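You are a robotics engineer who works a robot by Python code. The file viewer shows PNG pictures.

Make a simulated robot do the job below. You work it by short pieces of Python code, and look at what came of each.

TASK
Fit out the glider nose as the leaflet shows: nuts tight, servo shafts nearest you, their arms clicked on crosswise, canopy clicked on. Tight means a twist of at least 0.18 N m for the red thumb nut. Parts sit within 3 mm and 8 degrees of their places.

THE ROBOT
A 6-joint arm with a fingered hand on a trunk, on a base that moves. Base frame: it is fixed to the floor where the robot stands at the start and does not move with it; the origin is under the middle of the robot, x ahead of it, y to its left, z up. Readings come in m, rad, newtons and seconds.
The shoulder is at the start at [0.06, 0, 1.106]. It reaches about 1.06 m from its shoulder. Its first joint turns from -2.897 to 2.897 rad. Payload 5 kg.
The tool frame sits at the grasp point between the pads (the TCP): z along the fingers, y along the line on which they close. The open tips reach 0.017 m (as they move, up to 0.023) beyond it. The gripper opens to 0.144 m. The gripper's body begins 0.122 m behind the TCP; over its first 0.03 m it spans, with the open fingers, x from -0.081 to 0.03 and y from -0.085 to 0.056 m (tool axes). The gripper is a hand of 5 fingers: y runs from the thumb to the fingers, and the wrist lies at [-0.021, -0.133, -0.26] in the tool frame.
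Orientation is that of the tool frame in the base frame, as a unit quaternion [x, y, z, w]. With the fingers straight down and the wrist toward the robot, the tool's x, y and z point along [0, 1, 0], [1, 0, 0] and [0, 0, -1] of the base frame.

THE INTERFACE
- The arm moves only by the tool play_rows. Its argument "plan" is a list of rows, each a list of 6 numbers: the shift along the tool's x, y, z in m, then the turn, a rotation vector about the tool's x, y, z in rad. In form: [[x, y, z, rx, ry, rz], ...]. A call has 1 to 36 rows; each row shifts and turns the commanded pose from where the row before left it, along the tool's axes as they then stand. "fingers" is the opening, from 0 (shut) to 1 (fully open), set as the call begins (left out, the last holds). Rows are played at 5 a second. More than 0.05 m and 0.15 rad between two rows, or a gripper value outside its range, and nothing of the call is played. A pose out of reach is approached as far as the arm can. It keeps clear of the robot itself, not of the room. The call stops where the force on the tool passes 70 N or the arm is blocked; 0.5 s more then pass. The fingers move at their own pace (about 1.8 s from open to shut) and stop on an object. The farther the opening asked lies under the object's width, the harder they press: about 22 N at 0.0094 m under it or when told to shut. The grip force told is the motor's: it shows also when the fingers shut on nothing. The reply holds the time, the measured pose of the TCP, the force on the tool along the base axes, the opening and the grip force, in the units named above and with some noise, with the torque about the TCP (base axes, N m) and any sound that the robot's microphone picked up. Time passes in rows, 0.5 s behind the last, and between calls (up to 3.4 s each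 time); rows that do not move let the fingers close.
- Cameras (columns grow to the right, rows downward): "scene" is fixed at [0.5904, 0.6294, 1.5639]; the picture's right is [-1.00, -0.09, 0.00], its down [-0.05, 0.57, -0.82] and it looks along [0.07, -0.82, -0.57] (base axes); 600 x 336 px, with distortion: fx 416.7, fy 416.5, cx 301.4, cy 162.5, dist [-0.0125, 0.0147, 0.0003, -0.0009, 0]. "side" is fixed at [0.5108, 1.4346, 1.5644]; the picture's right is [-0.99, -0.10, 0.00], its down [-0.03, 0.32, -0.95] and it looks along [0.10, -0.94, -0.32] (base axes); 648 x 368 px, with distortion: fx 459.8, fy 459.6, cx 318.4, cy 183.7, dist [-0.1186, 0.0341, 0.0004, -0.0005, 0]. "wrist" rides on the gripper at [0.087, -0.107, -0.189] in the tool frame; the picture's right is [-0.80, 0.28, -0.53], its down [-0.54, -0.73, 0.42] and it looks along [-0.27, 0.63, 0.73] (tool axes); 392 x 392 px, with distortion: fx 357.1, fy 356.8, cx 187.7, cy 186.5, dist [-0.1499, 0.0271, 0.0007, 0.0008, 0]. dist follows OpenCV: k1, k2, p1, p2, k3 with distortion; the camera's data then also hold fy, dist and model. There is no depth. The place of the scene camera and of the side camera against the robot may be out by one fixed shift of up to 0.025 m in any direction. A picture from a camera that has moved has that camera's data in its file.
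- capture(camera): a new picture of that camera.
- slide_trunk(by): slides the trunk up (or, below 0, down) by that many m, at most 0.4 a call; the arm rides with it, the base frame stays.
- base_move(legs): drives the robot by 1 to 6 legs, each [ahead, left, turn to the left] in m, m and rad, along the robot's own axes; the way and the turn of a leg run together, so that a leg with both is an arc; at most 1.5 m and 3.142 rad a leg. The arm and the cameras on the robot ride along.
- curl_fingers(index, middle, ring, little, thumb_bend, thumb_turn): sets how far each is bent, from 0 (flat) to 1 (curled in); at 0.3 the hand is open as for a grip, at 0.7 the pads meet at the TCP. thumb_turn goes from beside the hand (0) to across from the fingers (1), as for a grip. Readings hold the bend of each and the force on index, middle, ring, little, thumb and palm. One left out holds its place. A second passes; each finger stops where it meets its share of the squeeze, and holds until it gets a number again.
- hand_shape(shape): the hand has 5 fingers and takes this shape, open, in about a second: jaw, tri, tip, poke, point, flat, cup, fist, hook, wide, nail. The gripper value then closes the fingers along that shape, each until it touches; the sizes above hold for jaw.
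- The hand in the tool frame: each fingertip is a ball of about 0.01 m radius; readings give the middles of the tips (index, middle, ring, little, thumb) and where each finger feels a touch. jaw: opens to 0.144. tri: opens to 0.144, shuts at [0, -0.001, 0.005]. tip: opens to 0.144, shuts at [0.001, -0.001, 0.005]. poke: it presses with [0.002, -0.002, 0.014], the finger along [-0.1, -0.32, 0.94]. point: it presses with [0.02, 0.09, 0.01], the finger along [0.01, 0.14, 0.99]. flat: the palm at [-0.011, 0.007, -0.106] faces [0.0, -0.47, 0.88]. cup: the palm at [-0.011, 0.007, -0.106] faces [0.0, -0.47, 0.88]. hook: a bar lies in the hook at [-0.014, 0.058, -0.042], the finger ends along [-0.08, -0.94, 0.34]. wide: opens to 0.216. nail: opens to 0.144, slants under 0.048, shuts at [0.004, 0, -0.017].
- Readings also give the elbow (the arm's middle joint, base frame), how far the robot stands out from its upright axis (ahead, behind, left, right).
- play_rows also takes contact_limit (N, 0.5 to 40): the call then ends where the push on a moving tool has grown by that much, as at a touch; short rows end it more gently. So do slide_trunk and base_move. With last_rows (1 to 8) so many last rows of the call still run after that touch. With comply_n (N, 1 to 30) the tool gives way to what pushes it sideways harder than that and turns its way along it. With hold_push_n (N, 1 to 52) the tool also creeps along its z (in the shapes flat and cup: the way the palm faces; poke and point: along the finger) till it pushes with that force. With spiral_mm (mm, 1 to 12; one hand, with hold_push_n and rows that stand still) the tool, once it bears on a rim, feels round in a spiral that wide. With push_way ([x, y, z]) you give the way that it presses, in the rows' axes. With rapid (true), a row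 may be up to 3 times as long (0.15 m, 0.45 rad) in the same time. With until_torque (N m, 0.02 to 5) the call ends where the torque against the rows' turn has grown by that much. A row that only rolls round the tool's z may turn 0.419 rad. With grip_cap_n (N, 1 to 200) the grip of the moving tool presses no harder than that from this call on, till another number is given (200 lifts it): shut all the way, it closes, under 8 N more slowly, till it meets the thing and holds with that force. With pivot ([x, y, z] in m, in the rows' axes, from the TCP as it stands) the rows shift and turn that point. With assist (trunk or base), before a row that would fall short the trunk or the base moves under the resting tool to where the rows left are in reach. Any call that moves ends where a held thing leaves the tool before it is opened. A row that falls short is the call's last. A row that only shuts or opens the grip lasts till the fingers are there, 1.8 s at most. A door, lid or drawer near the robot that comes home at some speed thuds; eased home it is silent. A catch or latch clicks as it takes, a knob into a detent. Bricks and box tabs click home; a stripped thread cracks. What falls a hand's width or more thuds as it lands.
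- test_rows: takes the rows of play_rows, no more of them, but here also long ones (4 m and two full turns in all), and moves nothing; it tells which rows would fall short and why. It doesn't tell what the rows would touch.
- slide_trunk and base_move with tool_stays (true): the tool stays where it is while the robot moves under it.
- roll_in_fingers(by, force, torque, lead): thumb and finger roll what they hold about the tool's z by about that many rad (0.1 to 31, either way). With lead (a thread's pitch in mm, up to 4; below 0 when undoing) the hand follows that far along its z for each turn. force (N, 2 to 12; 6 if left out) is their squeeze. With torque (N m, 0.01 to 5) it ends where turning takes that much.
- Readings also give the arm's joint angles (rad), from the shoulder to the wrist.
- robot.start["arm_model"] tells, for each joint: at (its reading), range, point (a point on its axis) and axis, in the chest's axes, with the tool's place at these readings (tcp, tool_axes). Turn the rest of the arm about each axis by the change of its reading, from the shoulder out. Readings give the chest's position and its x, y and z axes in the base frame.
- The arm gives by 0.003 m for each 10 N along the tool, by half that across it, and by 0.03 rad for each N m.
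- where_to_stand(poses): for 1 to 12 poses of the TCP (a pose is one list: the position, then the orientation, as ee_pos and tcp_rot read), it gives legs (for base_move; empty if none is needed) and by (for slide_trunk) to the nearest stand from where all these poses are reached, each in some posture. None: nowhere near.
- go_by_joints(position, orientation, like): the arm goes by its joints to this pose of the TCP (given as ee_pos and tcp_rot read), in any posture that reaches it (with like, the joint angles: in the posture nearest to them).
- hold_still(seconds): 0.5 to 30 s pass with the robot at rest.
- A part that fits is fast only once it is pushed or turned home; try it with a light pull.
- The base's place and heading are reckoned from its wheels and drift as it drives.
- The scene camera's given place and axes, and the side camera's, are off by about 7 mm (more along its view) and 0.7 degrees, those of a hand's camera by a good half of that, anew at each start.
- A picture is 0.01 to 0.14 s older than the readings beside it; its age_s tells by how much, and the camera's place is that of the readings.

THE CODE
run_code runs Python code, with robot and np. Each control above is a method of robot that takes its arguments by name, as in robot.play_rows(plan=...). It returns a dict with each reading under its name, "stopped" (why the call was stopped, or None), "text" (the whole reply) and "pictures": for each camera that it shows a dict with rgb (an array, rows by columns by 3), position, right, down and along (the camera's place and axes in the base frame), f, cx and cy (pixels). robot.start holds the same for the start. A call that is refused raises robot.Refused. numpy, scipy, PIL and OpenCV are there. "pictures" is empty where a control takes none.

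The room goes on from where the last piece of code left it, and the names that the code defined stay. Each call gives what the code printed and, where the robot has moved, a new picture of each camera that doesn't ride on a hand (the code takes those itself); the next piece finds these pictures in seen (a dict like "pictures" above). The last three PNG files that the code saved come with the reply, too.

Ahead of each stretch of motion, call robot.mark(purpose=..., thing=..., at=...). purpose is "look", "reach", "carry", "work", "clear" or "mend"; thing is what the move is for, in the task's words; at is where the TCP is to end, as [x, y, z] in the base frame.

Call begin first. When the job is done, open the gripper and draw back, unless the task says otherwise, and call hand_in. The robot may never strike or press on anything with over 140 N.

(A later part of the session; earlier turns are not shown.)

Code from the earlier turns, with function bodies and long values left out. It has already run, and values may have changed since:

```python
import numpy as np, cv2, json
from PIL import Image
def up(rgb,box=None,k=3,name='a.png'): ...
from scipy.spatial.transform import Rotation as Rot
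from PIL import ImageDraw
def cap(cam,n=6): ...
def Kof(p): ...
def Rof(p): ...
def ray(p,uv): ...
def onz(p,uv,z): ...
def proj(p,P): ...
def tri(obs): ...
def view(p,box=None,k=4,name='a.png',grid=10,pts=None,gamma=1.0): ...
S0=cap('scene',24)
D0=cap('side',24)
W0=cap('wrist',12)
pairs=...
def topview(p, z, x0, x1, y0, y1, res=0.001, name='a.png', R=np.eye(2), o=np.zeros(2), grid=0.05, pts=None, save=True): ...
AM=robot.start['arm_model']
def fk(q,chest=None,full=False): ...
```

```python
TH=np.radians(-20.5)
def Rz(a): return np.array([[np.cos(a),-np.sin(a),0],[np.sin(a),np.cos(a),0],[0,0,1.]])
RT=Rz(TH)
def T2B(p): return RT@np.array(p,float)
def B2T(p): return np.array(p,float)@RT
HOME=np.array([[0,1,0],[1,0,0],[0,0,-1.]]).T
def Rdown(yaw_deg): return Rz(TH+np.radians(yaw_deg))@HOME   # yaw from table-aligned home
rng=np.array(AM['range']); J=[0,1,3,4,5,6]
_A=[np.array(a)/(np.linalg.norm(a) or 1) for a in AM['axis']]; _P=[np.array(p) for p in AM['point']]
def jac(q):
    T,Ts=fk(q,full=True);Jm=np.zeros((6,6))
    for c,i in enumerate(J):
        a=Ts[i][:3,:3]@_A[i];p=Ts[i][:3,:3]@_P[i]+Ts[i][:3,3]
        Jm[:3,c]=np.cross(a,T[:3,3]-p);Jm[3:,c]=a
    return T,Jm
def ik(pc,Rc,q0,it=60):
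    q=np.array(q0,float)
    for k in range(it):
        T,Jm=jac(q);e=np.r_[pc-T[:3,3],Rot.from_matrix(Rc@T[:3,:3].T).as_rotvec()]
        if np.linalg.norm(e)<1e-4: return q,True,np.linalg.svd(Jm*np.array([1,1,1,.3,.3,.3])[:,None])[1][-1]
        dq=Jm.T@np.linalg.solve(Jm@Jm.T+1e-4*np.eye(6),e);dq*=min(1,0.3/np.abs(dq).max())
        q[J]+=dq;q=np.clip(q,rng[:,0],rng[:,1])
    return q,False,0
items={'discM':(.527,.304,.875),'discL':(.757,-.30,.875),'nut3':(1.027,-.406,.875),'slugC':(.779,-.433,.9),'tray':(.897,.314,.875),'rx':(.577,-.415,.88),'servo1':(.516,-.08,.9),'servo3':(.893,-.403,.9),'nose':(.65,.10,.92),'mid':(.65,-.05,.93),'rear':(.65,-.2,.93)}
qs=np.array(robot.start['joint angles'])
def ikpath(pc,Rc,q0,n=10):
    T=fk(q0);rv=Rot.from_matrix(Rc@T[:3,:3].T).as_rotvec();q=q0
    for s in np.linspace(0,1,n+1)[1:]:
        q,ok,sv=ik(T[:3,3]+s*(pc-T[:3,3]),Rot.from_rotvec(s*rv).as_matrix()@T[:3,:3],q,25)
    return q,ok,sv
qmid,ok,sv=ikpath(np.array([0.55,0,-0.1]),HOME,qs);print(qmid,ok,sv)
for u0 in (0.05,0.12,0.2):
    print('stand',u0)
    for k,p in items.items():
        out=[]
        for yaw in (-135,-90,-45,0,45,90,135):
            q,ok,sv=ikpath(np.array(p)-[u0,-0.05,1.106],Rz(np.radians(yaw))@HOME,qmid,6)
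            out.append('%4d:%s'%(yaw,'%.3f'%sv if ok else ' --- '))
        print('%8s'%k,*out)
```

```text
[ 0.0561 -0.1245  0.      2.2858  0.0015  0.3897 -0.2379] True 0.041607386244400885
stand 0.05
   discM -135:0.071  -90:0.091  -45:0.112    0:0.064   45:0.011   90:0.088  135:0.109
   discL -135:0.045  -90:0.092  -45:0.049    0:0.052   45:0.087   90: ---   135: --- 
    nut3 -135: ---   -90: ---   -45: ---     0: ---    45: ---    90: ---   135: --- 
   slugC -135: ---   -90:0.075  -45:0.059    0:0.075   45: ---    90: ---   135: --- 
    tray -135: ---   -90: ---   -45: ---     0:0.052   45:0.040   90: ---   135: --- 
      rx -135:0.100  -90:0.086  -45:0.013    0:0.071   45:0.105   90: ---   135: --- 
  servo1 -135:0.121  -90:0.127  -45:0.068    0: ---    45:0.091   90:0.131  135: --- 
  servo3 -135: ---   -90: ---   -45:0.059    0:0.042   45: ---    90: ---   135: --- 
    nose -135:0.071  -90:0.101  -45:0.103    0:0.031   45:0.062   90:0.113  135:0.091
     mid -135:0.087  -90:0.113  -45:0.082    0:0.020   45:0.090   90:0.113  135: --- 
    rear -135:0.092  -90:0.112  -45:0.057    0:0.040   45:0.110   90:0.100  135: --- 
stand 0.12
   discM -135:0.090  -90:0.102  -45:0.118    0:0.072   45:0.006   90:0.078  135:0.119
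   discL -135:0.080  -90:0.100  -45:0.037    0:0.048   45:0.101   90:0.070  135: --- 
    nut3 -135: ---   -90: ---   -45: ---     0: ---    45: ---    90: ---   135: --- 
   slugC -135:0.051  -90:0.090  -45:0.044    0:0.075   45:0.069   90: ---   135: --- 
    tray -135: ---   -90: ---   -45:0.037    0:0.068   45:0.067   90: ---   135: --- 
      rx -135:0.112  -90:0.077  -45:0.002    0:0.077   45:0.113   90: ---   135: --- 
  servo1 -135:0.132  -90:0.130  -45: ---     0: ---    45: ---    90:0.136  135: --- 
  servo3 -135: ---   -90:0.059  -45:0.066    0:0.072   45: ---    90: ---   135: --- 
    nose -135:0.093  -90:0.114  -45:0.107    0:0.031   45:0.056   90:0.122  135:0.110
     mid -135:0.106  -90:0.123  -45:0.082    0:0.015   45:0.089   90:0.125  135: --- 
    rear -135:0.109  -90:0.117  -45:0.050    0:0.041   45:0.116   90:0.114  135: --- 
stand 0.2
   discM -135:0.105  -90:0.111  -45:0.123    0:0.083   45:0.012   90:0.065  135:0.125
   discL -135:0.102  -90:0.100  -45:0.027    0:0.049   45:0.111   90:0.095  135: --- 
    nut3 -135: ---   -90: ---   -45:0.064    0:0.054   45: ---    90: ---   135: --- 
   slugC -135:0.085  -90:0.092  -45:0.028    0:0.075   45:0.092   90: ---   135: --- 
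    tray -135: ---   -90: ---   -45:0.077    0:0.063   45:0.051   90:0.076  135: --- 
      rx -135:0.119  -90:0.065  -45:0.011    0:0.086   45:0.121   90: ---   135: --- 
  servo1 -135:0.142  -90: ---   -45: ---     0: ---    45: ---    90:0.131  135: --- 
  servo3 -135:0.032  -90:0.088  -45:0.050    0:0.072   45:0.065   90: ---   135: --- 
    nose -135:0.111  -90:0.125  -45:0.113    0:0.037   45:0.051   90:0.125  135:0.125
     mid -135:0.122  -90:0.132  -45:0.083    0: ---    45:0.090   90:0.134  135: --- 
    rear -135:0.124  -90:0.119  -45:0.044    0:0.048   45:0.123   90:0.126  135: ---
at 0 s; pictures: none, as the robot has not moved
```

```python
for u0,h in ((0.15,0.95),(0.15,0.85),(0.2,0.88)):
    print('stand',u0,h)
    qm,ok,sv=ikpath(np.array([0.5,0,1.0-h]),HOME,qs);print(qm,ok,sv)
    for k,p in items.items():
        out=[]
        for yaw in (-135,-90,-45,0,45,90,135):
            q,ok,sv=ikpath(np.array(p)-[u0,-0.05,h],Rz(np.radians(yaw))@HOME,qm,6)
            out.append('%4d:%s'%(yaw,'%.3f(%4.1f,%4.1f,%4.1f)'%(sv,q[4],q[5],q[6]) if ok else '        ---          '))
        print('%7s'%k,*out)
```

```text
stand 0.15 0.95
[ 0.0647 -0.405   0.      2.1452 -0.1764  0.8823 -0.3244] True 0.07667311478132814
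  discM -135:0.074(-0.9, 2.4, 2.3)  -90:0.091(-1.1, 2.2, 1.9)  -45:0.119(-1.1, 1.6, 1.6)    0:0.107(-1.0, 1.0, 1.3)   45:0.048(-0.1, 0.5,-0.1)   90:0.104( 0.5, 1.0,-1.7)  135:0.123( 0.2, 1.6,-2.5)
  discL -135:0.077(-1.2, 2.0, 1.5)  -90:0.108(-1.1, 1.3, 1.3)  -45:0.070(-0.7, 0.6, 0.6)    0:0.082( 0.4, 0.7,-1.2)   45:0.106( 0.3, 1.4,-2.1)   90:0.068(-0.2, 2.2,-2.9)  135:        ---          
   nut3 -135:        ---            -90:        ---            -45:        ---              0:        ---             45:        ---             90:        ---            135:        ---          
  slugC -135:0.048(-1.3, 2.2, 1.2)  -90:0.093(-1.0, 1.3, 1.1)  -45:0.080(-0.4, 0.7, 0.2)    0:0.094( 0.3, 1.0,-1.3)   45:0.065( 0.1, 1.8,-2.2)   90:        ---            135:        ---          
   tray -135:        ---            -90:        ---            -45:0.038(-1.2, 1.8, 0.9)    0:0.080(-0.7, 0.9, 0.6)   45:0.080( 0.1, 0.9,-0.8)   90:0.002( 0.0, 1.8,-1.8)  135:        ---          
     rx -135:0.113(-1.1, 1.6, 1.6)  -90:0.103(-1.0, 1.0, 1.2)  -45:0.052(-0.1, 0.5,-0.2)    0:0.110( 0.5, 1.0,-1.7)   45:0.114( 0.1, 1.7,-2.5)   90:        ---            135:        ---          
 servo1 -135:0.126(-1.0, 2.1, 1.9)  -90:0.145(-1.1, 1.7, 1.6)  -45:        ---              0:        ---             45:0.101( 0.3, 1.3,-2.0)   90:0.130( 0.0, 1.8,-2.7)  135:        ---          
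 servo3 -135:        ---            -90:0.058(-1.1, 1.5, 0.9)  -45:0.083(-0.5, 0.8, 0.3)    0:0.076( 0.2, 1.0,-1.1)   45:        ---             90:        ---            135:        ---          
   nose -135:0.072(-1.1, 2.4, 1.9)  -90:0.108(-1.2, 2.0, 1.6)  -45:0.128(-1.1, 1.4, 1.3)    0:0.071(-0.6, 0.7, 0.5)   45:0.087( 0.4, 0.8,-1.3)   90:0.128( 0.3, 1.5,-2.2)  135:0.105(-0.2, 2.1,-3.0)
    mid -135:0.091(-1.2, 2.3, 1.8)  -90:0.123(-1.2, 1.7, 1.5)  -45:0.110(-1.0, 1.1, 1.1)    0:0.062(-0.1, 0.7,-0.3)   45:0.116( 0.4, 1.1,-1.7)   90:0.124( 0.1, 1.7,-2.5)  135:        ---          
   rear -135:0.100(-1.2, 2.1, 1.6)  -90:0.126(-1.1, 1.5, 1.3)  -45:0.082(-0.7, 0.8, 0.7)    0:0.079( 0.3, 0.8,-1.0)   45:0.129( 0.3, 1.4,-2.1)   90:0.109(-0.1, 2.0,-2.8)  135:        ---          
stand 0.15 0.85
[ 0.0644 -0.3918  0.      1.8918 -0.2748  1.1702 -0.3964] True 0.09444832994292535
  discM -135:        ---            -90:0.062(-1.4, 2.5, 1.5)  -45:0.109(-1.2, 1.9, 1.4)    0:0.122(-1.0, 1.2, 1.0)   45:0.074(-0.2, 0.8,-0.2)   90:0.121( 0.3, 1.2,-1.6)  135:0.116( 0.1, 1.8,-2.5)
  discL -135:0.057(-1.4, 2.3, 1.2)  -90:0.101(-1.1, 1.5, 1.1)  -45:0.094(-0.6, 0.9, 0.4)    0:0.103( 0.2, 1.0,-1.1)   45:0.097( 0.2, 1.6,-2.0)   90:        ---            135:        ---          
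   nut3 -135:        ---            -90:        ---            -45:        ---              0:        ---             45:        ---             90:        ---            135:        ---          
  slugC -135:        ---            -90:0.082(-1.0, 1.5, 0.8)  -45:0.096(-0.4, 0.9, 0.0)    0:0.088( 0.2, 1.2,-1.2)   45:0.030(-0.1, 2.1,-2.2)   90:        ---            135:        ---          
   tray -135:        ---            -90:        ---            -45:        ---              0:0.068(-0.7, 1.2, 0.4)   45:0.066(-0.0, 1.1,-0.8)   90:        ---            135:        ---          
     rx -135:0.102(-1.2, 1.9, 1.3)  -90:0.117(-1.0, 1.2, 0.9)  -45:0.079(-0.2, 0.8,-0.3)    0:0.122( 0.3, 1.2,-1.6)   45:0.105( 0.0, 1.9,-2.5)   90:        ---            135:        ---          
 servo1 -135:0.093(-1.3, 2.5, 1.6)  -90:0.130(-1.3, 2.0, 1.3)  -45:0.086(-1.0, 1.5, 0.7)    0:0.062(-0.1, 1.1,-0.6)   45:0.105( 0.2, 1.6,-1.9)   90:0.119(-0.1, 2.1,-2.8)  135:        ---          
 servo3 -135:        ---            -90:0.022(-1.2, 1.9, 0.6)  -45:0.071(-0.6, 1.1, 0.1)    0:0.057( 0.0, 1.3,-1.0)   45:        ---             90:        ---            135:        ---          
   nose -135:        ---            -90:0.087(-1.4, 2.3, 1.3)  -45:0.121(-1.1, 1.6, 1.1)    0:0.090(-0.6, 1.0, 0.3)   45:0.105( 0.2, 1.1,-1.2)   90:0.121( 0.1, 1.7,-2.2)  135:        ---          
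    mid -135:0.048(-1.5, 2.7, 1.3)  -90:0.108(-1.3, 2.0, 1.2)  -45:0.120(-1.0, 1.4, 0.8)    0:0.082(-0.2, 1.0,-0.3)   45:0.126( 0.2, 1.4,-1.6)   90:0.112(-0.1, 2.0,-2.5)  135:        ---          
   rear -135:0.074(-1.4, 2.4, 1.3)  -90:0.117(-1.2, 1.7, 1.1)  -45:0.099(-0.7, 1.1, 0.4)    0:0.098( 0.1, 1.1,-0.9)   45:0.123( 0.2, 1.6,-2.0)   90:0.089(-0.3, 2.3,-2.9)  135:        ---          
stand 0.2 0.88
[ 0.0645 -0.4029  0.      1.9736 -0.2452  1.0847 -0.3733] True 0.08945890535286737
  discM -135:0.060(-1.0, 2.6, 2.2)  -90:0.079(-1.2, 2.4, 1.8)  -45:0.116(-1.2, 1.9, 1.5)    0:0.124(-1.0, 1.3, 1.1)   45:0.066(-0.3, 0.7, 0.0)   90:0.106( 0.4, 1.1,-1.5)  135:0.126( 0.1, 1.7,-2.4)
  discL -135:0.082(-1.3, 2.1, 1.4)  -90:0.113(-1.1, 1.4, 1.2)  -45:0.082(-0.6, 0.8, 0.4)    0:0.098( 0.3, 0.9,-1.2)   45:0.110( 0.2, 1.6,-2.1)   90:        ---            135:        ---          
   nut3 -135:        ---            -90:        ---            -45:0.033(-0.6, 1.3, 0.1)    0:        ---             45:        ---             90:        ---            135:        ---          
  slugC -135:0.057(-1.4, 2.2, 1.1)  -90:0.098(-1.0, 1.3, 0.9)  -45:0.091(-0.4, 0.8, 0.0)    0:0.100( 0.2, 1.1,-1.3)   45:0.070( 0.0, 1.9,-2.3)   90:        ---            135:        ---          
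   tray -135:        ---            -90:        ---            -45:0.051(-1.2, 1.8, 0.9)    0:0.086(-0.7, 1.0, 0.5)   45:0.087( 0.1, 0.9,-0.7)   90:0.050( 0.1, 1.7,-1.8)  135:        ---          
     rx -135:0.115(-1.2, 1.7, 1.4)  -90:0.108(-0.9, 1.1, 0.9)  -45:0.070(-0.0, 0.7,-0.4)    0:0.127( 0.3, 1.2,-1.8)   45:0.113( 0.0, 1.9,-2.6)   90:        ---            135:        ---          
 servo1 -135:0.109(-1.2, 2.4, 1.7)  -90:0.126(-1.3, 2.0, 1.3)  -45:0.071(-1.0, 1.5, 0.8)    0:0.050(-0.1, 1.2,-0.8)   45:0.092( 0.2, 1.6,-2.1)   90:0.115(-0.1, 2.0,-2.8)  135:        ---          
 servo3 -135:        ---            -90:0.069(-1.1, 1.6, 0.9)  -45:0.089(-0.5, 0.9, 0.2)    0:0.082( 0.1, 1.1,-1.1)   45:        ---             90:        ---            135:        ---          
   nose -135:0.051(-1.3, 2.7, 1.7)  -90:0.101(-1.3, 2.2, 1.5)  -45:0.130(-1.1, 1.6, 1.2)    0:0.082(-0.6, 1.0, 0.4)   45:0.093( 0.2, 1.0,-1.1)   90:0.129( 0.2, 1.6,-2.2)  135:0.103(-0.3, 2.2,-3.0)
    mid -135:0.077(-1.3, 2.5, 1.6)  -90:0.121(-1.2, 2.0, 1.3)  -45:0.110(-1.0, 1.4, 0.9)    0:0.072(-0.2, 0.9,-0.4)   45:0.116( 0.2, 1.4,-1.7)   90:0.123(-0.0, 1.9,-2.6)  135:        ---          
   rear -135:0.096(-1.3, 2.3, 1.4)  -90:0.128(-1.2, 1.7, 1.2)  -45:0.087(-0.7, 1.0, 0.4)    0:0.091( 0.2, 1.0,-1.1)   45:0.129( 0.2, 1.6,-2.1)   90:0.104(-0.2, 2.2,-2.9)  135:        ---
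at 0 s; pictures: none, as the robot has not moved
```

```python
ST={'r':robot.start}
PICS={}
def upd(r,show=True):
    ST['r']=r
    if show: rep(r)
    return r
def pose(r=None):
    r=r or ST['r']; return np.array(r['ee_pos'],float),Rot.from_quat(r['tcp_rot']).as_matrix()
def yawof(R): 
    y=B2T(R[:,1]); return np.degrees(np.arctan2(y[1],y[0]))
def rep(r=None):
    r=r or ST['r'];p,R=pose(r)
    print('t%.1f T'%r['t'],B2T(p),'yaw %.1f'%yawof(R),'zT',B2T(R[:,2]).round(3),'F',B2T(r['ft_force']).round(1),'Tq',B2T(r['ft_torque']).round(2),'w',r['grip_width'],'gf',r['gripper_force'],'ff',r.get('finger forces'),'STOP:'+str(r['stopped']) if r['stopped'] else '', r.get('sound',r.get('sounds','')))
def mark(purpose,thing,atT): robot.mark(purpose=purpose,thing=thing,at=[float(x) for x in T2B(atT)])
def snap(name,n=8):
    p=cap('wrist',n);p['r']={k:v for k,v in ST['r'].items() if k not in('pictures',)};PICS[name]=p;return p
W0['r']={k:v for k,v in robot.start.items() if k!='pictures'};PICS['w0']=W0
th=TH;V=np.array([[np.sin(th),-(1-np.cos(th))],[1-np.cos(th),np.sin(th)]])/th
al=np.linalg.solve(V,T2B([0.17,-0.05,0])[:2]);print(al)
mark('look','leaflet',[0.588,0.25,1.117])
r=upd(robot.base_move(legs=[[float(al[0]),float(al[1]),float(th)]]));print(r['text'])
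r=upd(robot.slide_trunk(by=-0.18,tool_stays=True));print(r['text'])
p=snap('w1');view(p,None,2.5,'a.png',20)
```

```text
[ 0.1592 -0.0799]
t2.0 T [0.5894 0.2483 1.1169] yaw -0.0 zT [-0.001 -0.002 -1.   ] F [0.4 0.8 0.5] Tq [ 0.04 -0.03  0.  ] w 0.1436 gf 0.0 ff [0.1, 0.0, 0.1, 0.0, 0.0, 0.0]  
t: 2.0
ee_pos: [0.639, 0.0262, 1.1169]
tcp_rot: [0.822, 0.57, -0.001, 0.0]
ft_force: [0.6, 0.6, 0.5]
ft_torque: [0.03, -0.04, 0.0]
grip_width: 0.1436
gripper_force: 0.0
shape: jaw
bend: [0.3, 0.3, 0.3, 0.3, 0.3, 0.97]
finger forces: [0.1, 0.0, 0.1, 0.0, 0.0, 0.0]
fingertips: [[0.009, 0.0822, 0.0056], [-0.0163, 0.0815, 0.0063], [-0.0394, 0.0836, 0.0006], [-0.0611, 0.0807, -0.0271], [0.0, -0.0829, 0.0028]]
joint angles: [-0.89, -0.244, 0.0, 2.108, -0.916, 1.094, 0.883]
elbow: [0.1575, -0.153, 1.4591]
trunk travel left (down, up): [-0.515, 0.075]
robot x, y, heading: [0.1421, -0.1086, -0.359]
stands out: [0.525, 0.319, 0.405, 0.319]
chest position: [0.1417, -0.1064, 1.1078]
chest axes: [[0.9359, -0.3522, -0.0002], [0.3522, 0.9359, -0.001], [0.0005, 0.0009, 1.0]]
t5.1 T [0.5881 0.2483 1.1177] yaw -0.0 zT [-0.001 -0.002 -1.   ] F [ 0.1  0.4 -0.6] Tq [-0.01 -0.01  0.02] w 0.1436 gf 0.0 ff [0.0, 0.0, 0.0, 0.0, 0.0, 0.1]  
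t: 5.1
ee_pos: [0.6378, 0.0266, 1.1177]
tcp_rot: [0.822, 0.57, -0.001, 0.0]
ft_force: [0.2, 0.3, -0.6]
ft_torque: [-0.01, -0.01, 0.02]
grip_width: 0.1436
gripper_force: 0.0
shape: jaw
bend: [0.3, 0.3, 0.3, 0.3, 0.3, 0.97]
finger forces: [0.0, 0.0, 0.0, 0.0, 0.0, 0.1]
fingertips: [[0.009, 0.0822, 0.0056], [-0.0163, 0.0815, 0.0063], [-0.0394, 0.0836, 0.0006], [-0.0611, 0.0807, -0.0271], [0.0, -0.0829, 0.0028]]
joint angles: [-0.892, -0.232, 0.0, 1.66, -0.965, 1.557, 0.464]
elbow: [0.1575, -0.1511, 1.2819]
trunk travel left (down, up): [-0.335, 0.255]
robot x, y, heading: [0.142, -0.1086, -0.359]
stands out: [0.525, 0.319, 0.405, 0.319]
chest position: [0.1408, -0.1065, 0.9273]
chest axes: [[0.936, -0.3519, -0.0002], [0.3519, 0.936, -0.001], [0.0005, 0.0008, 1.0]]
at 5 s; pictures: scene, side, a.png
```

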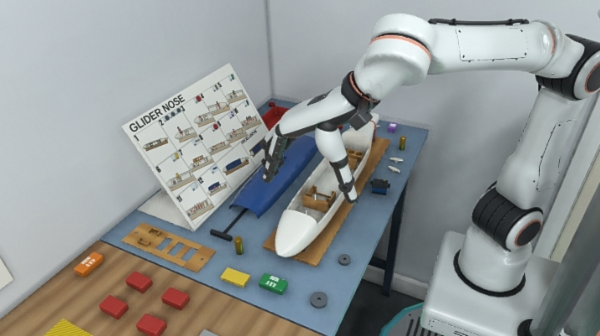

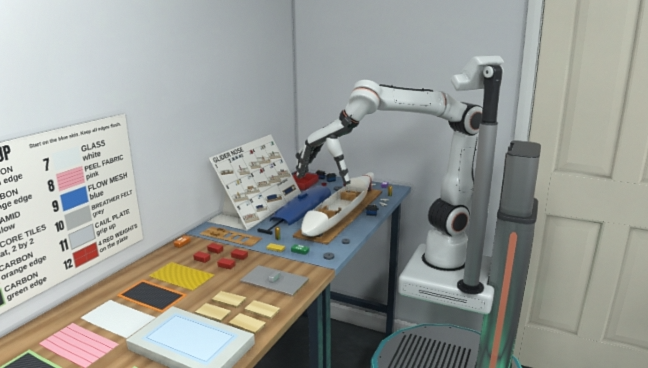

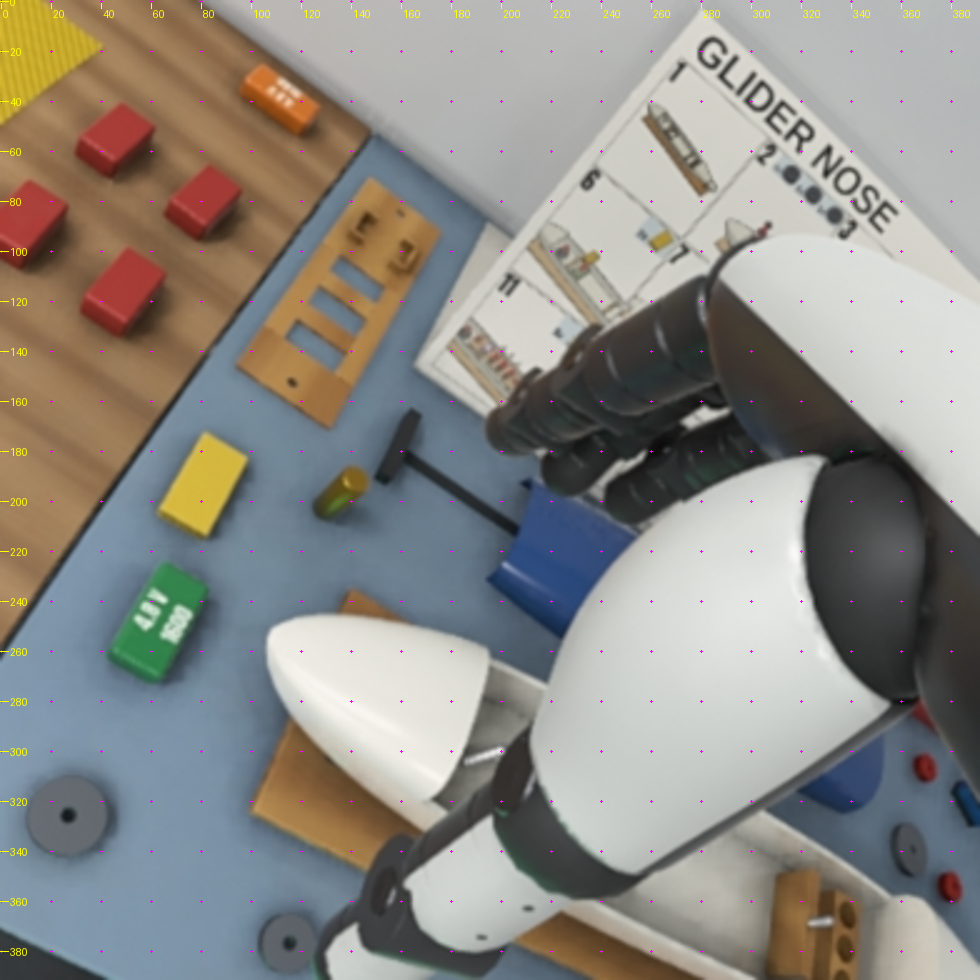

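```python
w1=PICS['w1']
for k,(a,b) in {'BL':((194,231),(165.3,146)),'TL':((122,126),(282,2.5)),'discM':((318.5,298.3),(26.7,325.7)),'discS':((344,258.3),(115.3,377)),'trayc':((215.5,251),(132,170.5)),'trayhole':((201.7,258.8),(116.5,152.5)),'discL':((328.8,133),(364.5,339.5)),'nut':((308.3,125),(370,306))}.items():
    X,e=tri([(S0,a),(w1,b)]);print(k,B2T(X),e)
CAM_T=np.array([0.087,-0.107,-0.189])
p0,R0=pose();print('cam in tool',(w1['position']-p0)@R0, R0.T@Rof(w1))
CAM_R=R0.T@Rof(w1)
def vcam(pT,R):
    p=T2B(pT);C=R@CAM_R
    q={k:w1[k] for k in('f','fy','cx','cy','dist')};q.update(position=p+R@CAM_T,right=C[:,0],down=C[:,1],along=C[:,2]);return q
BL=np.array([0.872,0.245,0.868]);BR=BL+[0,-0.405,0];TL=BL+[0.16,0,0.25];TR=BR+[0.16,0,0.25]
def lf(a,b): return T2B(BL+a*(BR-BL)+b*(TL-BL))
for pT in ([0.85,0.06,1.05],[0.85,-0.10,1.05],[0.85,-0.2,1.05]):
    print(pT);c=vcam(pT,Rdown(0))
    for b in (0.75,0.47,0.18): print(proj(c,[lf(a,b) for a in (0.1,0.3,0.5,0.7,0.9)]).round(0).tolist())
```

```text
BL [0.887  0.2444 0.8685] [0.0115, 0.0115]
TL [1.0299 0.2423 1.1209] [0.009, 0.009]
discM [0.5463 0.2888 0.8485] [0.0111, 0.0111]
discS [0.5387 0.1607 0.8433] [0.0112, 0.0112]
trayc [0.8088 0.2718 0.8615] [0.0124, 0.0124]
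trayhole [0.821  0.3063 0.863 ] [0.0116, 0.0116]
discL [ 0.6517 -0.0271  1.0511] [0.0056, 0.0056]
nut [ 0.7402 -0.1048  1.0092] [0.0026, 0.0026]
cam in tool [ 0.0858 -0.1063 -0.1869] [[-0.7966 -0.5429 -0.2657]
 [ 0.2843 -0.7244  0.628 ]
 [-0.5334  0.4248  0.7314]]
[0.85, 0.06, 1.05]
[[97.0, 21.0], [178.0, 80.0], [250.0, 136.0], [312.0, 185.0], [364.0, 227.0]]
[[46.0, 104.0], [123.0, 156.0], [194.0, 204.0], [257.0, 245.0], [310.0, 281.0]]
[[2.0, 179.0], [75.0, 224.0], [143.0, 265.0], [205.0, 300.0], [258.0, 330.0]]
[0.85, -0.1, 1.05]
[[-65.0, -92.0], [16.0, -36.0], [99.0, 23.0], [180.0, 82.0], [252.0, 137.0]]
[[-107.0, 0.0], [-31.0, 52.0], [47.0, 105.0], [125.0, 157.0], [196.0, 205.0]]
[[-140.0, 85.0], [-69.0, 133.0], [4.0, 180.0], [77.0, 225.0], [145.0, 266.0]]
[0.85, -0.2, 1.05]
[[-203.0, -197.0], [-85.0, -106.0], [-3.0, -49.0], [80.0, 9.0], [161.0, 68.0]]
[[-218.0, -74.0], [-125.0, -12.0], [-49.0, 40.0], [29.0, 93.0], [107.0, 145.0]]
[[-237.0, 22.0], [-157.0, 74.0], [-86.0, 121.0], [-13.0, 169.0], [60.0, 215.0]]
at 5 s; pictures: none, as the robot has not moved
```

```python
def mkrows(poses,p0,R0):
    rows=[];p,R=p0,R0
    for q,Q in poses:
        rows.append([float(x) for x in np.r_[R.T@(q-p),Rot.from_matrix(R.T@Q).as_rotvec()]]);p,R=q,Q
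    return rows
def plan(wps,v=0.04,w=0.125,start=None,rnd=0.04,ease=True,vend=None):
    # wps: list of (pT,R or None); rounded corners; returns base-frame poses
    p0,R0=start or pose()
    Ps=[p0];Rs=[R0]
    for p,R in wps: Ps.append(T2B(p));Rs.append(Rs[-1] if R is None else R)
    dp=[];dR=[];ds=0.02
    for i in range(len(Ps)-1):
        rv=Rot.from_matrix(Rs[i+1]@Rs[i].T).as_rotvec();L=max(np.linalg.norm(Ps[i+1]-Ps[i])/v,np.linalg.norm(rv)/w,1e-6);n=max(2,int(L/ds))
        for s in np.arange(n)/n: dp.append(Ps[i]+s*(Ps[i+1]-Ps[i]));dR.append(Rot.from_rotvec(s*rv).as_matrix()@Rs[i])
    dp.append(Ps[-1]);dR.append(Rs[-1]);dp=np.array(dp);dR=np.array(dR);N=len(dp)
    if len(Ps)>2 and rnd>0:
        h=int(rnd/v/ds);sp=dp.copy();sR=dR.copy()
        for i in range(N):
            k=min(h,i,N-1-i);sp[i]=dp[i-k:i+k+1].mean(0);U,_,Vt=np.linalg.svd(dR[i-k:i+k+1].mean(0));sR[i]=U@Vt
        dp,dR=sp,sR
    L=(N-1)*ds
    if ease and L>1.2:
        n=int(np.ceil(L+1.0));wt=np.ones(n);wt[0]=0.55;wt[-1]=0.35
        if n>3: wt[-2]=0.75
        while L/wt.sum()>1.08: wt=np.r_[wt[:1],1,wt[1:]]
    else: wt=np.ones(max(1,int(np.ceil(L-1e-6))))
    idx=np.round(np.cumsum(wt)/wt.sum()*(N-1)).astype(int)
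    return [(dp[i],dR[i]) for i in idx]
def go(wps,v=0.04,w=0.125,rnd=0.04,test=False,show=True,pre=0,post=0,ease=True,**kw):
    p0,R0=pose();ps=plan(wps,v,w,rnd=rnd,ease=ease);rows=[[0.]*6]*pre+mkrows(ps,p0,R0)+[[0.]*6]*post
    if test:
        for i in range(0,1): print(len(rows),robot.test_rows(plan=rows[:36])['text'])
        return
    while rows:
        r=upd(robot.play_rows(plan=rows[:36],**kw),False);rows=rows[36:]
        if r['stopped']: break
    if show: rep(r)
    return r
def extra(r=None):
    r=r or ST['r'];keys=('t:','ee_pos','tcp_rot','ft_','grip_width','gripper_force','shape','bend','finger forces','fingertips','joint angles','elbow','trunk travel','robot x','stands out','chest ')
    print([l for l in r['text'].split('\n') if not l.startswith(keys)])
go([([0.85,0.03,1.05],Rdown(0))],test=True)
mark('look','leaflet',[0.85,0.03,1.05])
r=upd(robot.hand_shape(shape='nail'));print(r['fingertips'],r['bend'])
r=go([([0.85,0.03,1.05],Rdown(0))],fingers=0.36);print(r['fingertips'],r['bend']);extra()
p=snap('l1',12);view(p,None,3,'a.png',0)
```

```text
10 every row is in reach
fingertips at the last pose, as now bent (base frame): [[0.885, -0.291, 1.044], [0.877, -0.315, 1.043], [0.87, -0.337, 1.049], [0.859, -0.357, 1.076], [0.728, -0.242, 1.046]]
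t6.0 T [0.588  0.2482 1.1174] yaw -0.0 zT [-0.001 -0.002 -1.   ] F [-1.7  0.2  0.2] Tq [ 0.01  0.01 -0.02] w 0.1361 gf 0.1 ff [0.0, 0.0, 0.0, 0.0, 0.0, 0.0]  
[[0.0001, 0.0807, 0.0044], [-0.0133, -0.0052, -0.0648], [-0.0375, -0.0103, -0.0756], [-0.0514, -0.0131, -0.0825], [0.0, -0.0829, 0.0028]] [0.31, 0.92, 0.94, 0.93, 0.31, 0.97]
t9.2 T [0.8508 0.0287 1.0518] yaw -0.0 zT [-0.001 -0.002 -1.   ] F [-0.2 -1.   0.2] Tq [-0.02 -0.04 -0.02] w 0.0523 gf 0.0 ff [0.0, 0.0, 0.0, 0.1, 0.0, 0.0]  
[[0.0007, 0.0365, -0.0131], [-0.0126, -0.0056, -0.0666], [-0.0348, -0.01, -0.0784], [-0.0502, -0.0124, -0.0863], [0.0011, -0.0369, -0.0147]] [0.63, 0.93, 0.95, 0.96, 0.48, 1.0]
["joints allow a turn about the tool's z of: [1.571, -1.571]"]
at 9 s; pictures: scene, side, a.png
```

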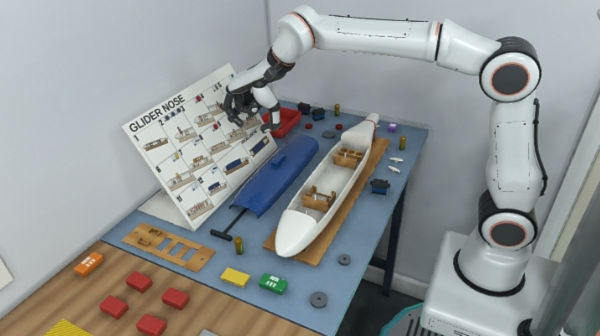

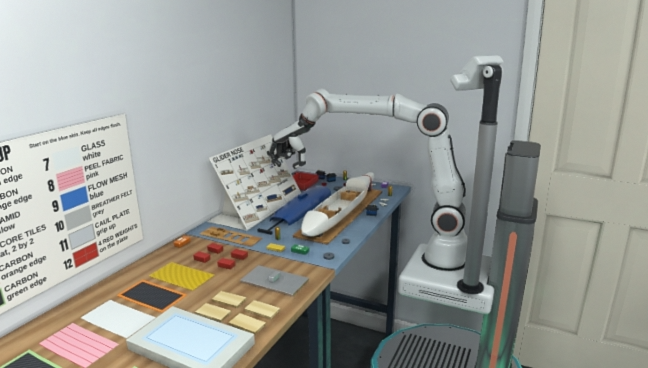

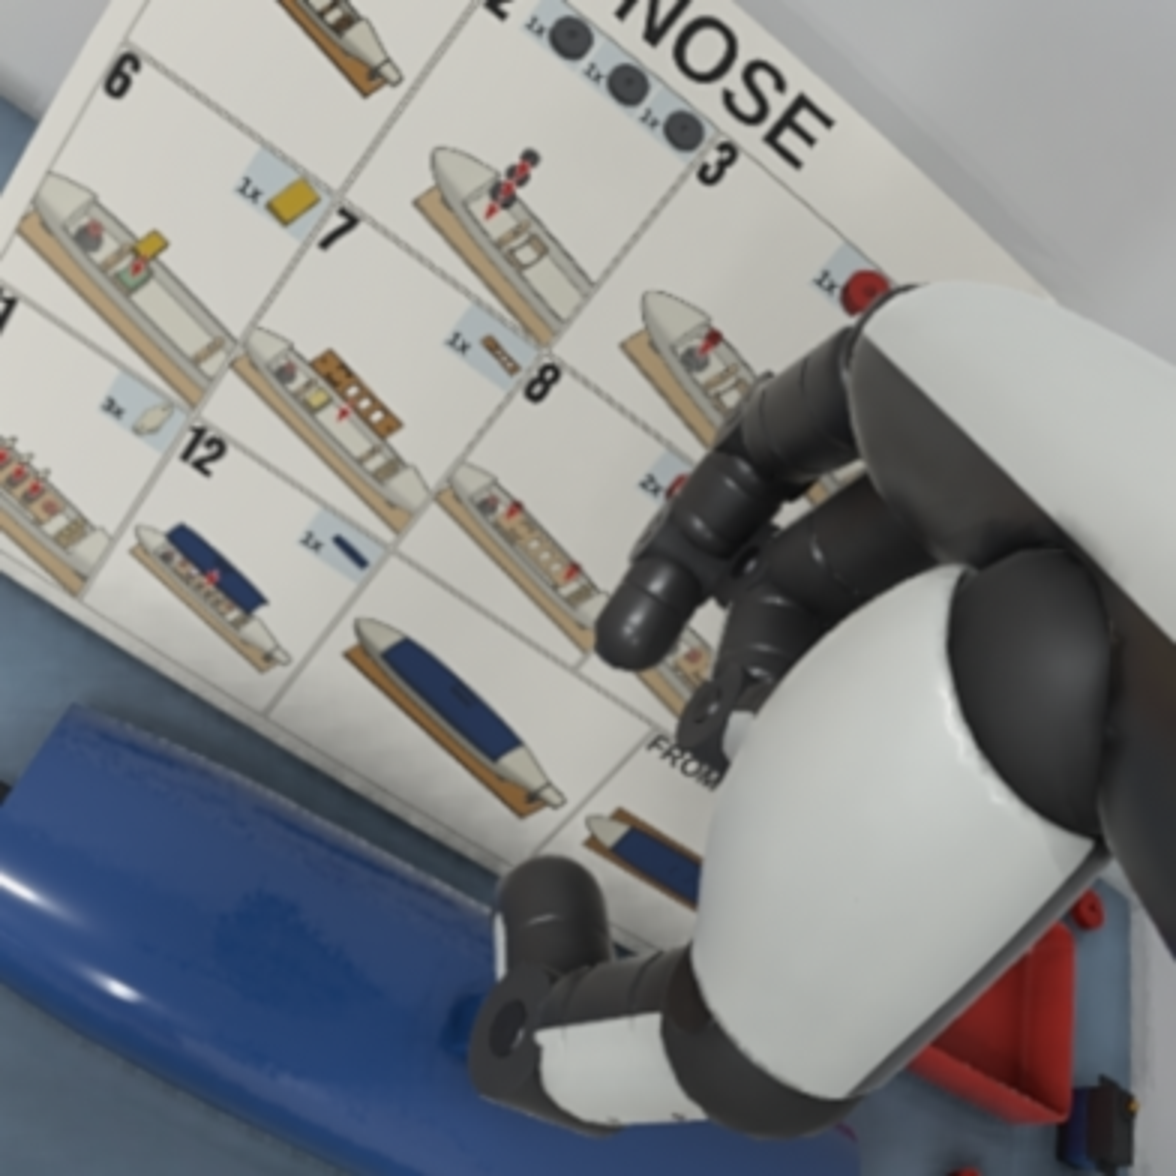

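```python
mark('look','leaflet',[0.85,-0.15,1.05])
r=go([([0.85,-0.15,1.05],Rdown(0))])
p=snap('l2',12)
def planeview(p,O,ex,ey,w,h,res,name=None):
    xs=np.arange(0,w,res);ys=np.arange(0,h,res);X,Y=np.meshgrid(xs,ys)
    P=(np.array(O)+X.ravel()[:,None]*ex+Y.ravel()[:,None]*ey)@RT.T
    uv=proj(p,P).reshape(len(ys),len(xs),2).astype(np.float32)
    f=p['rgbf'];f=f+1.0*(f-cv2.GaussianBlur(f,(0,0),1.0))
    im=np.clip(cv2.remap(f,uv[...,0],uv[...,1],cv2.INTER_LANCZOS4),0,255).astype(np.uint8)
    if name: Image.fromarray(im).save(name)
    return im
ey=(BL-TL)/np.linalg.norm(BL-TL);ex=np.array([0,-1,0.])
planeview(PICS['l1'],TL,ex,ey,0.27,0.30,0.00022,'a.png')
planeview(PICS['l2'],TL+0.14*ex,ex,ey,0.27,0.30,0.00022,'b.png')
view(p,None,2.5,'c.png',0)
```

```text
t10.8 T [ 0.8471 -0.151   1.0486] yaw 0.0 zT [-0.002  0.001 -1.   ] F [-0.3 -0.3  0.5] Tq [ 0.03 -0.04 -0.02] w 0.0523 gf 0.2 ff [0.1, 0.0, 0.0, 0.0, 0.0, 0.0]
at 11 s; pictures: scene, side, a.png, b.png, c.png
```

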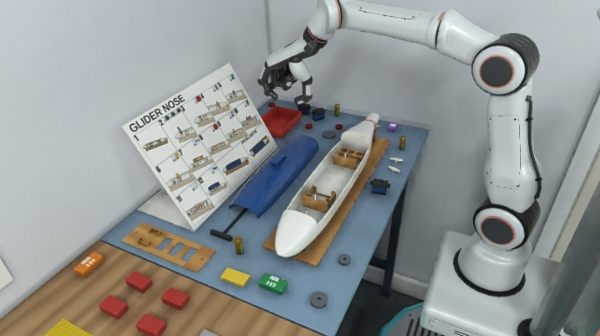

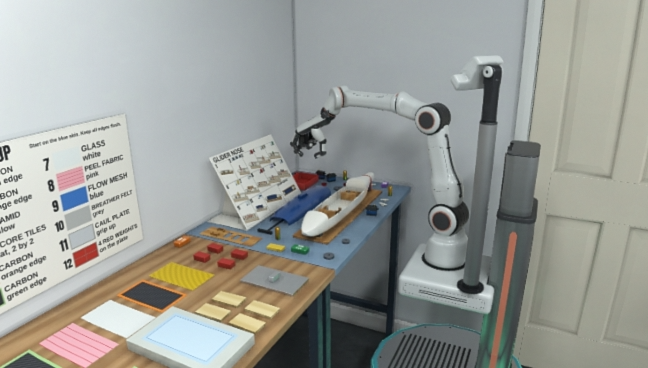

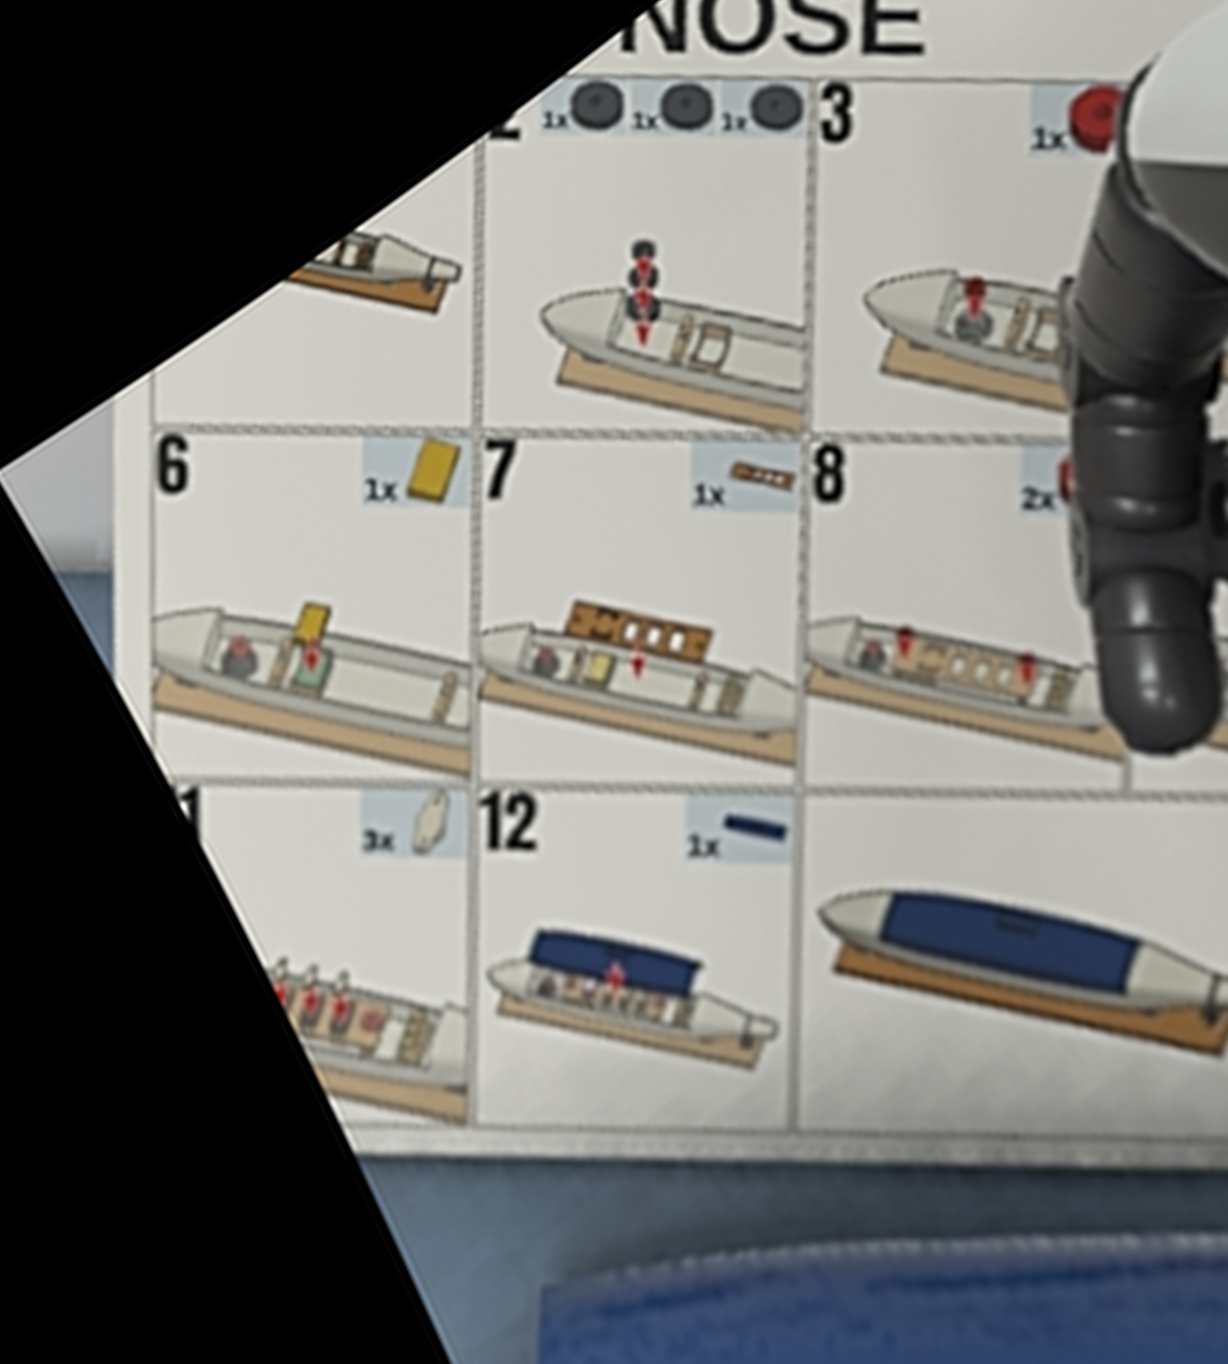

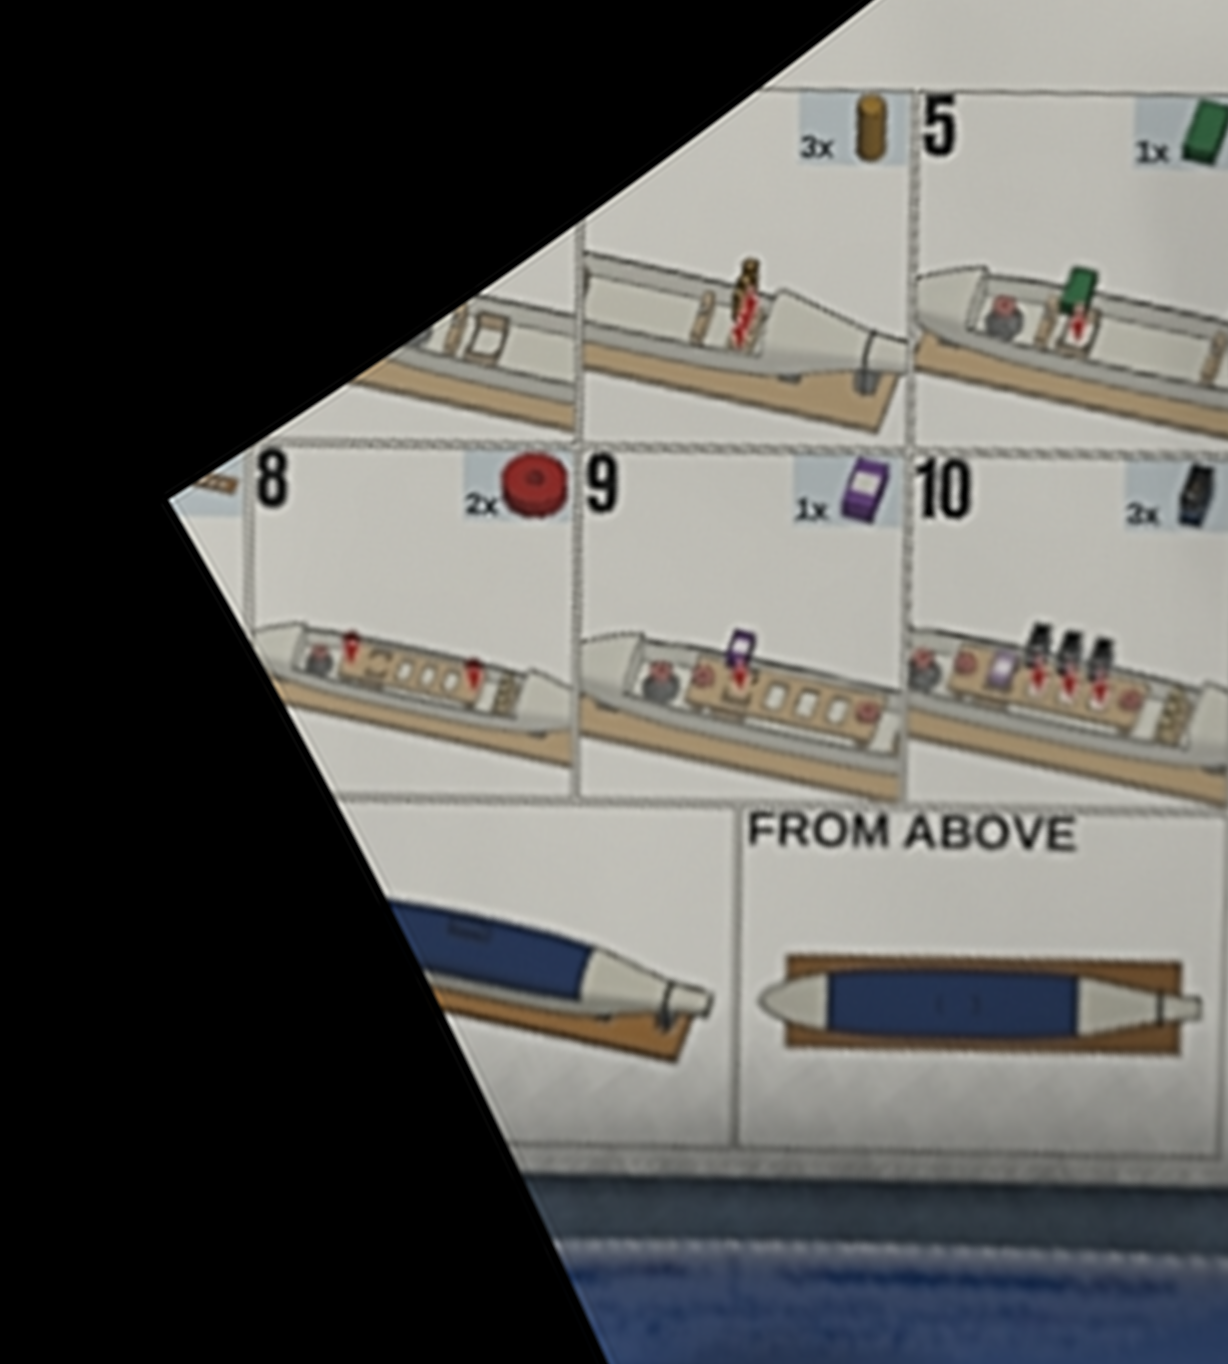

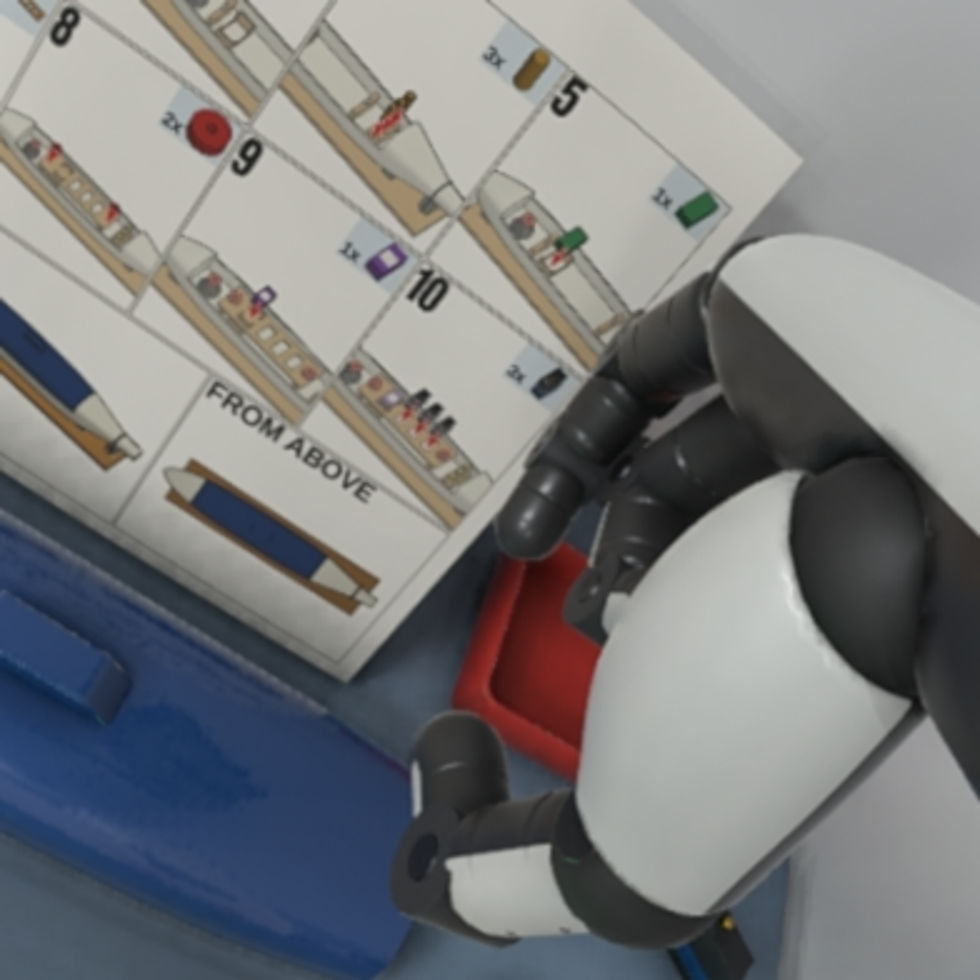

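```python
a=planeview(PICS['l1'],TL+0.125*ex+0.045*ey,ex,ey,0.035,0.04,0.00007)
b=planeview(PICS['l2'],TL+0.29*ex+0.12*ey,ex,ey,0.11,0.04,0.00008)
c=planeview(PICS['l1'],TL+0.055*ex+0.20*ey,ex,ey,0.05,0.04,0.00007)
d=planeview(PICS['l2'],TL+0.31*ex+0.098*ey,ex,ey,0.10,0.02,0.00008)
Image.fromarray(np.hstack([a,c])).save('a.png');Image.fromarray(b).save('b.png');Image.fromarray(d).save('c.png')
for i in range(6):
    q=robot.capture(camera='wrist')['pictures']['wrist'];print(q['position'],q['along'],q['right'],q['age_s'])
for n in ('w0','w1','l1','l2'):
    p=PICS[n];p0,R0=pose(p['r']);print(n,(p['position']-p0)@R0,Rot.from_matrix(R0.T@Rof(p)@CAM_R.T).as_rotvec())
    T=fk(p['r']['joint angles']);C=np.array(p['r']['chest axes']).T;print('  fk err',C@T[:3,3]+p['r']['chest position']-p0)
```

```text
[ 0.6708 -0.3208  1.2355] [ 0.4924 -0.4686 -0.7334] [-0.0151 -0.8471  0.5311] 0.039
[ 0.6708 -0.3208  1.2355] [ 0.4924 -0.4686 -0.7334] [-0.0151 -0.8471  0.5311] 0.039
[ 0.6708 -0.3208  1.2355] [ 0.4924 -0.4686 -0.7334] [-0.0151 -0.8471  0.5311] 0.039
[ 0.6708 -0.3208  1.2355] [ 0.4924 -0.4686 -0.7334] [-0.0151 -0.8471  0.5311] 0.039
[ 0.6708 -0.3208  1.2355] [ 0.4924 -0.4686 -0.7334] [-0.0151 -0.8471  0.5311] 0.039
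[ 0.6708 -0.3208  1.2355] [ 0.4924 -0.4686 -0.7334] [-0.0151 -0.8471  0.5311] 0.039
w0 [ 0.0855 -0.1077 -0.1883] [ 0.0018 -0.0016 -0.0008]
  fk err [-0.0007 -0.0031 -0.0002]
w1 [ 0.0858 -0.1063 -0.1869] [0. 0. 0.]
  fk err [-0.0013 -0.0008 -0.    ]
l1 [ 0.0844 -0.1073 -0.1888] [-0.0001 -0.0008  0.0025]
  fk err [-0.0017 -0.0021  0.0009]
l2 [ 0.0857 -0.1067 -0.1866] [0.0007 0.0009 0.0045]
  fk err [ 0.0002 -0.0017  0.0001]
at 11 s; pictures: a.png, b.png, c.png
```

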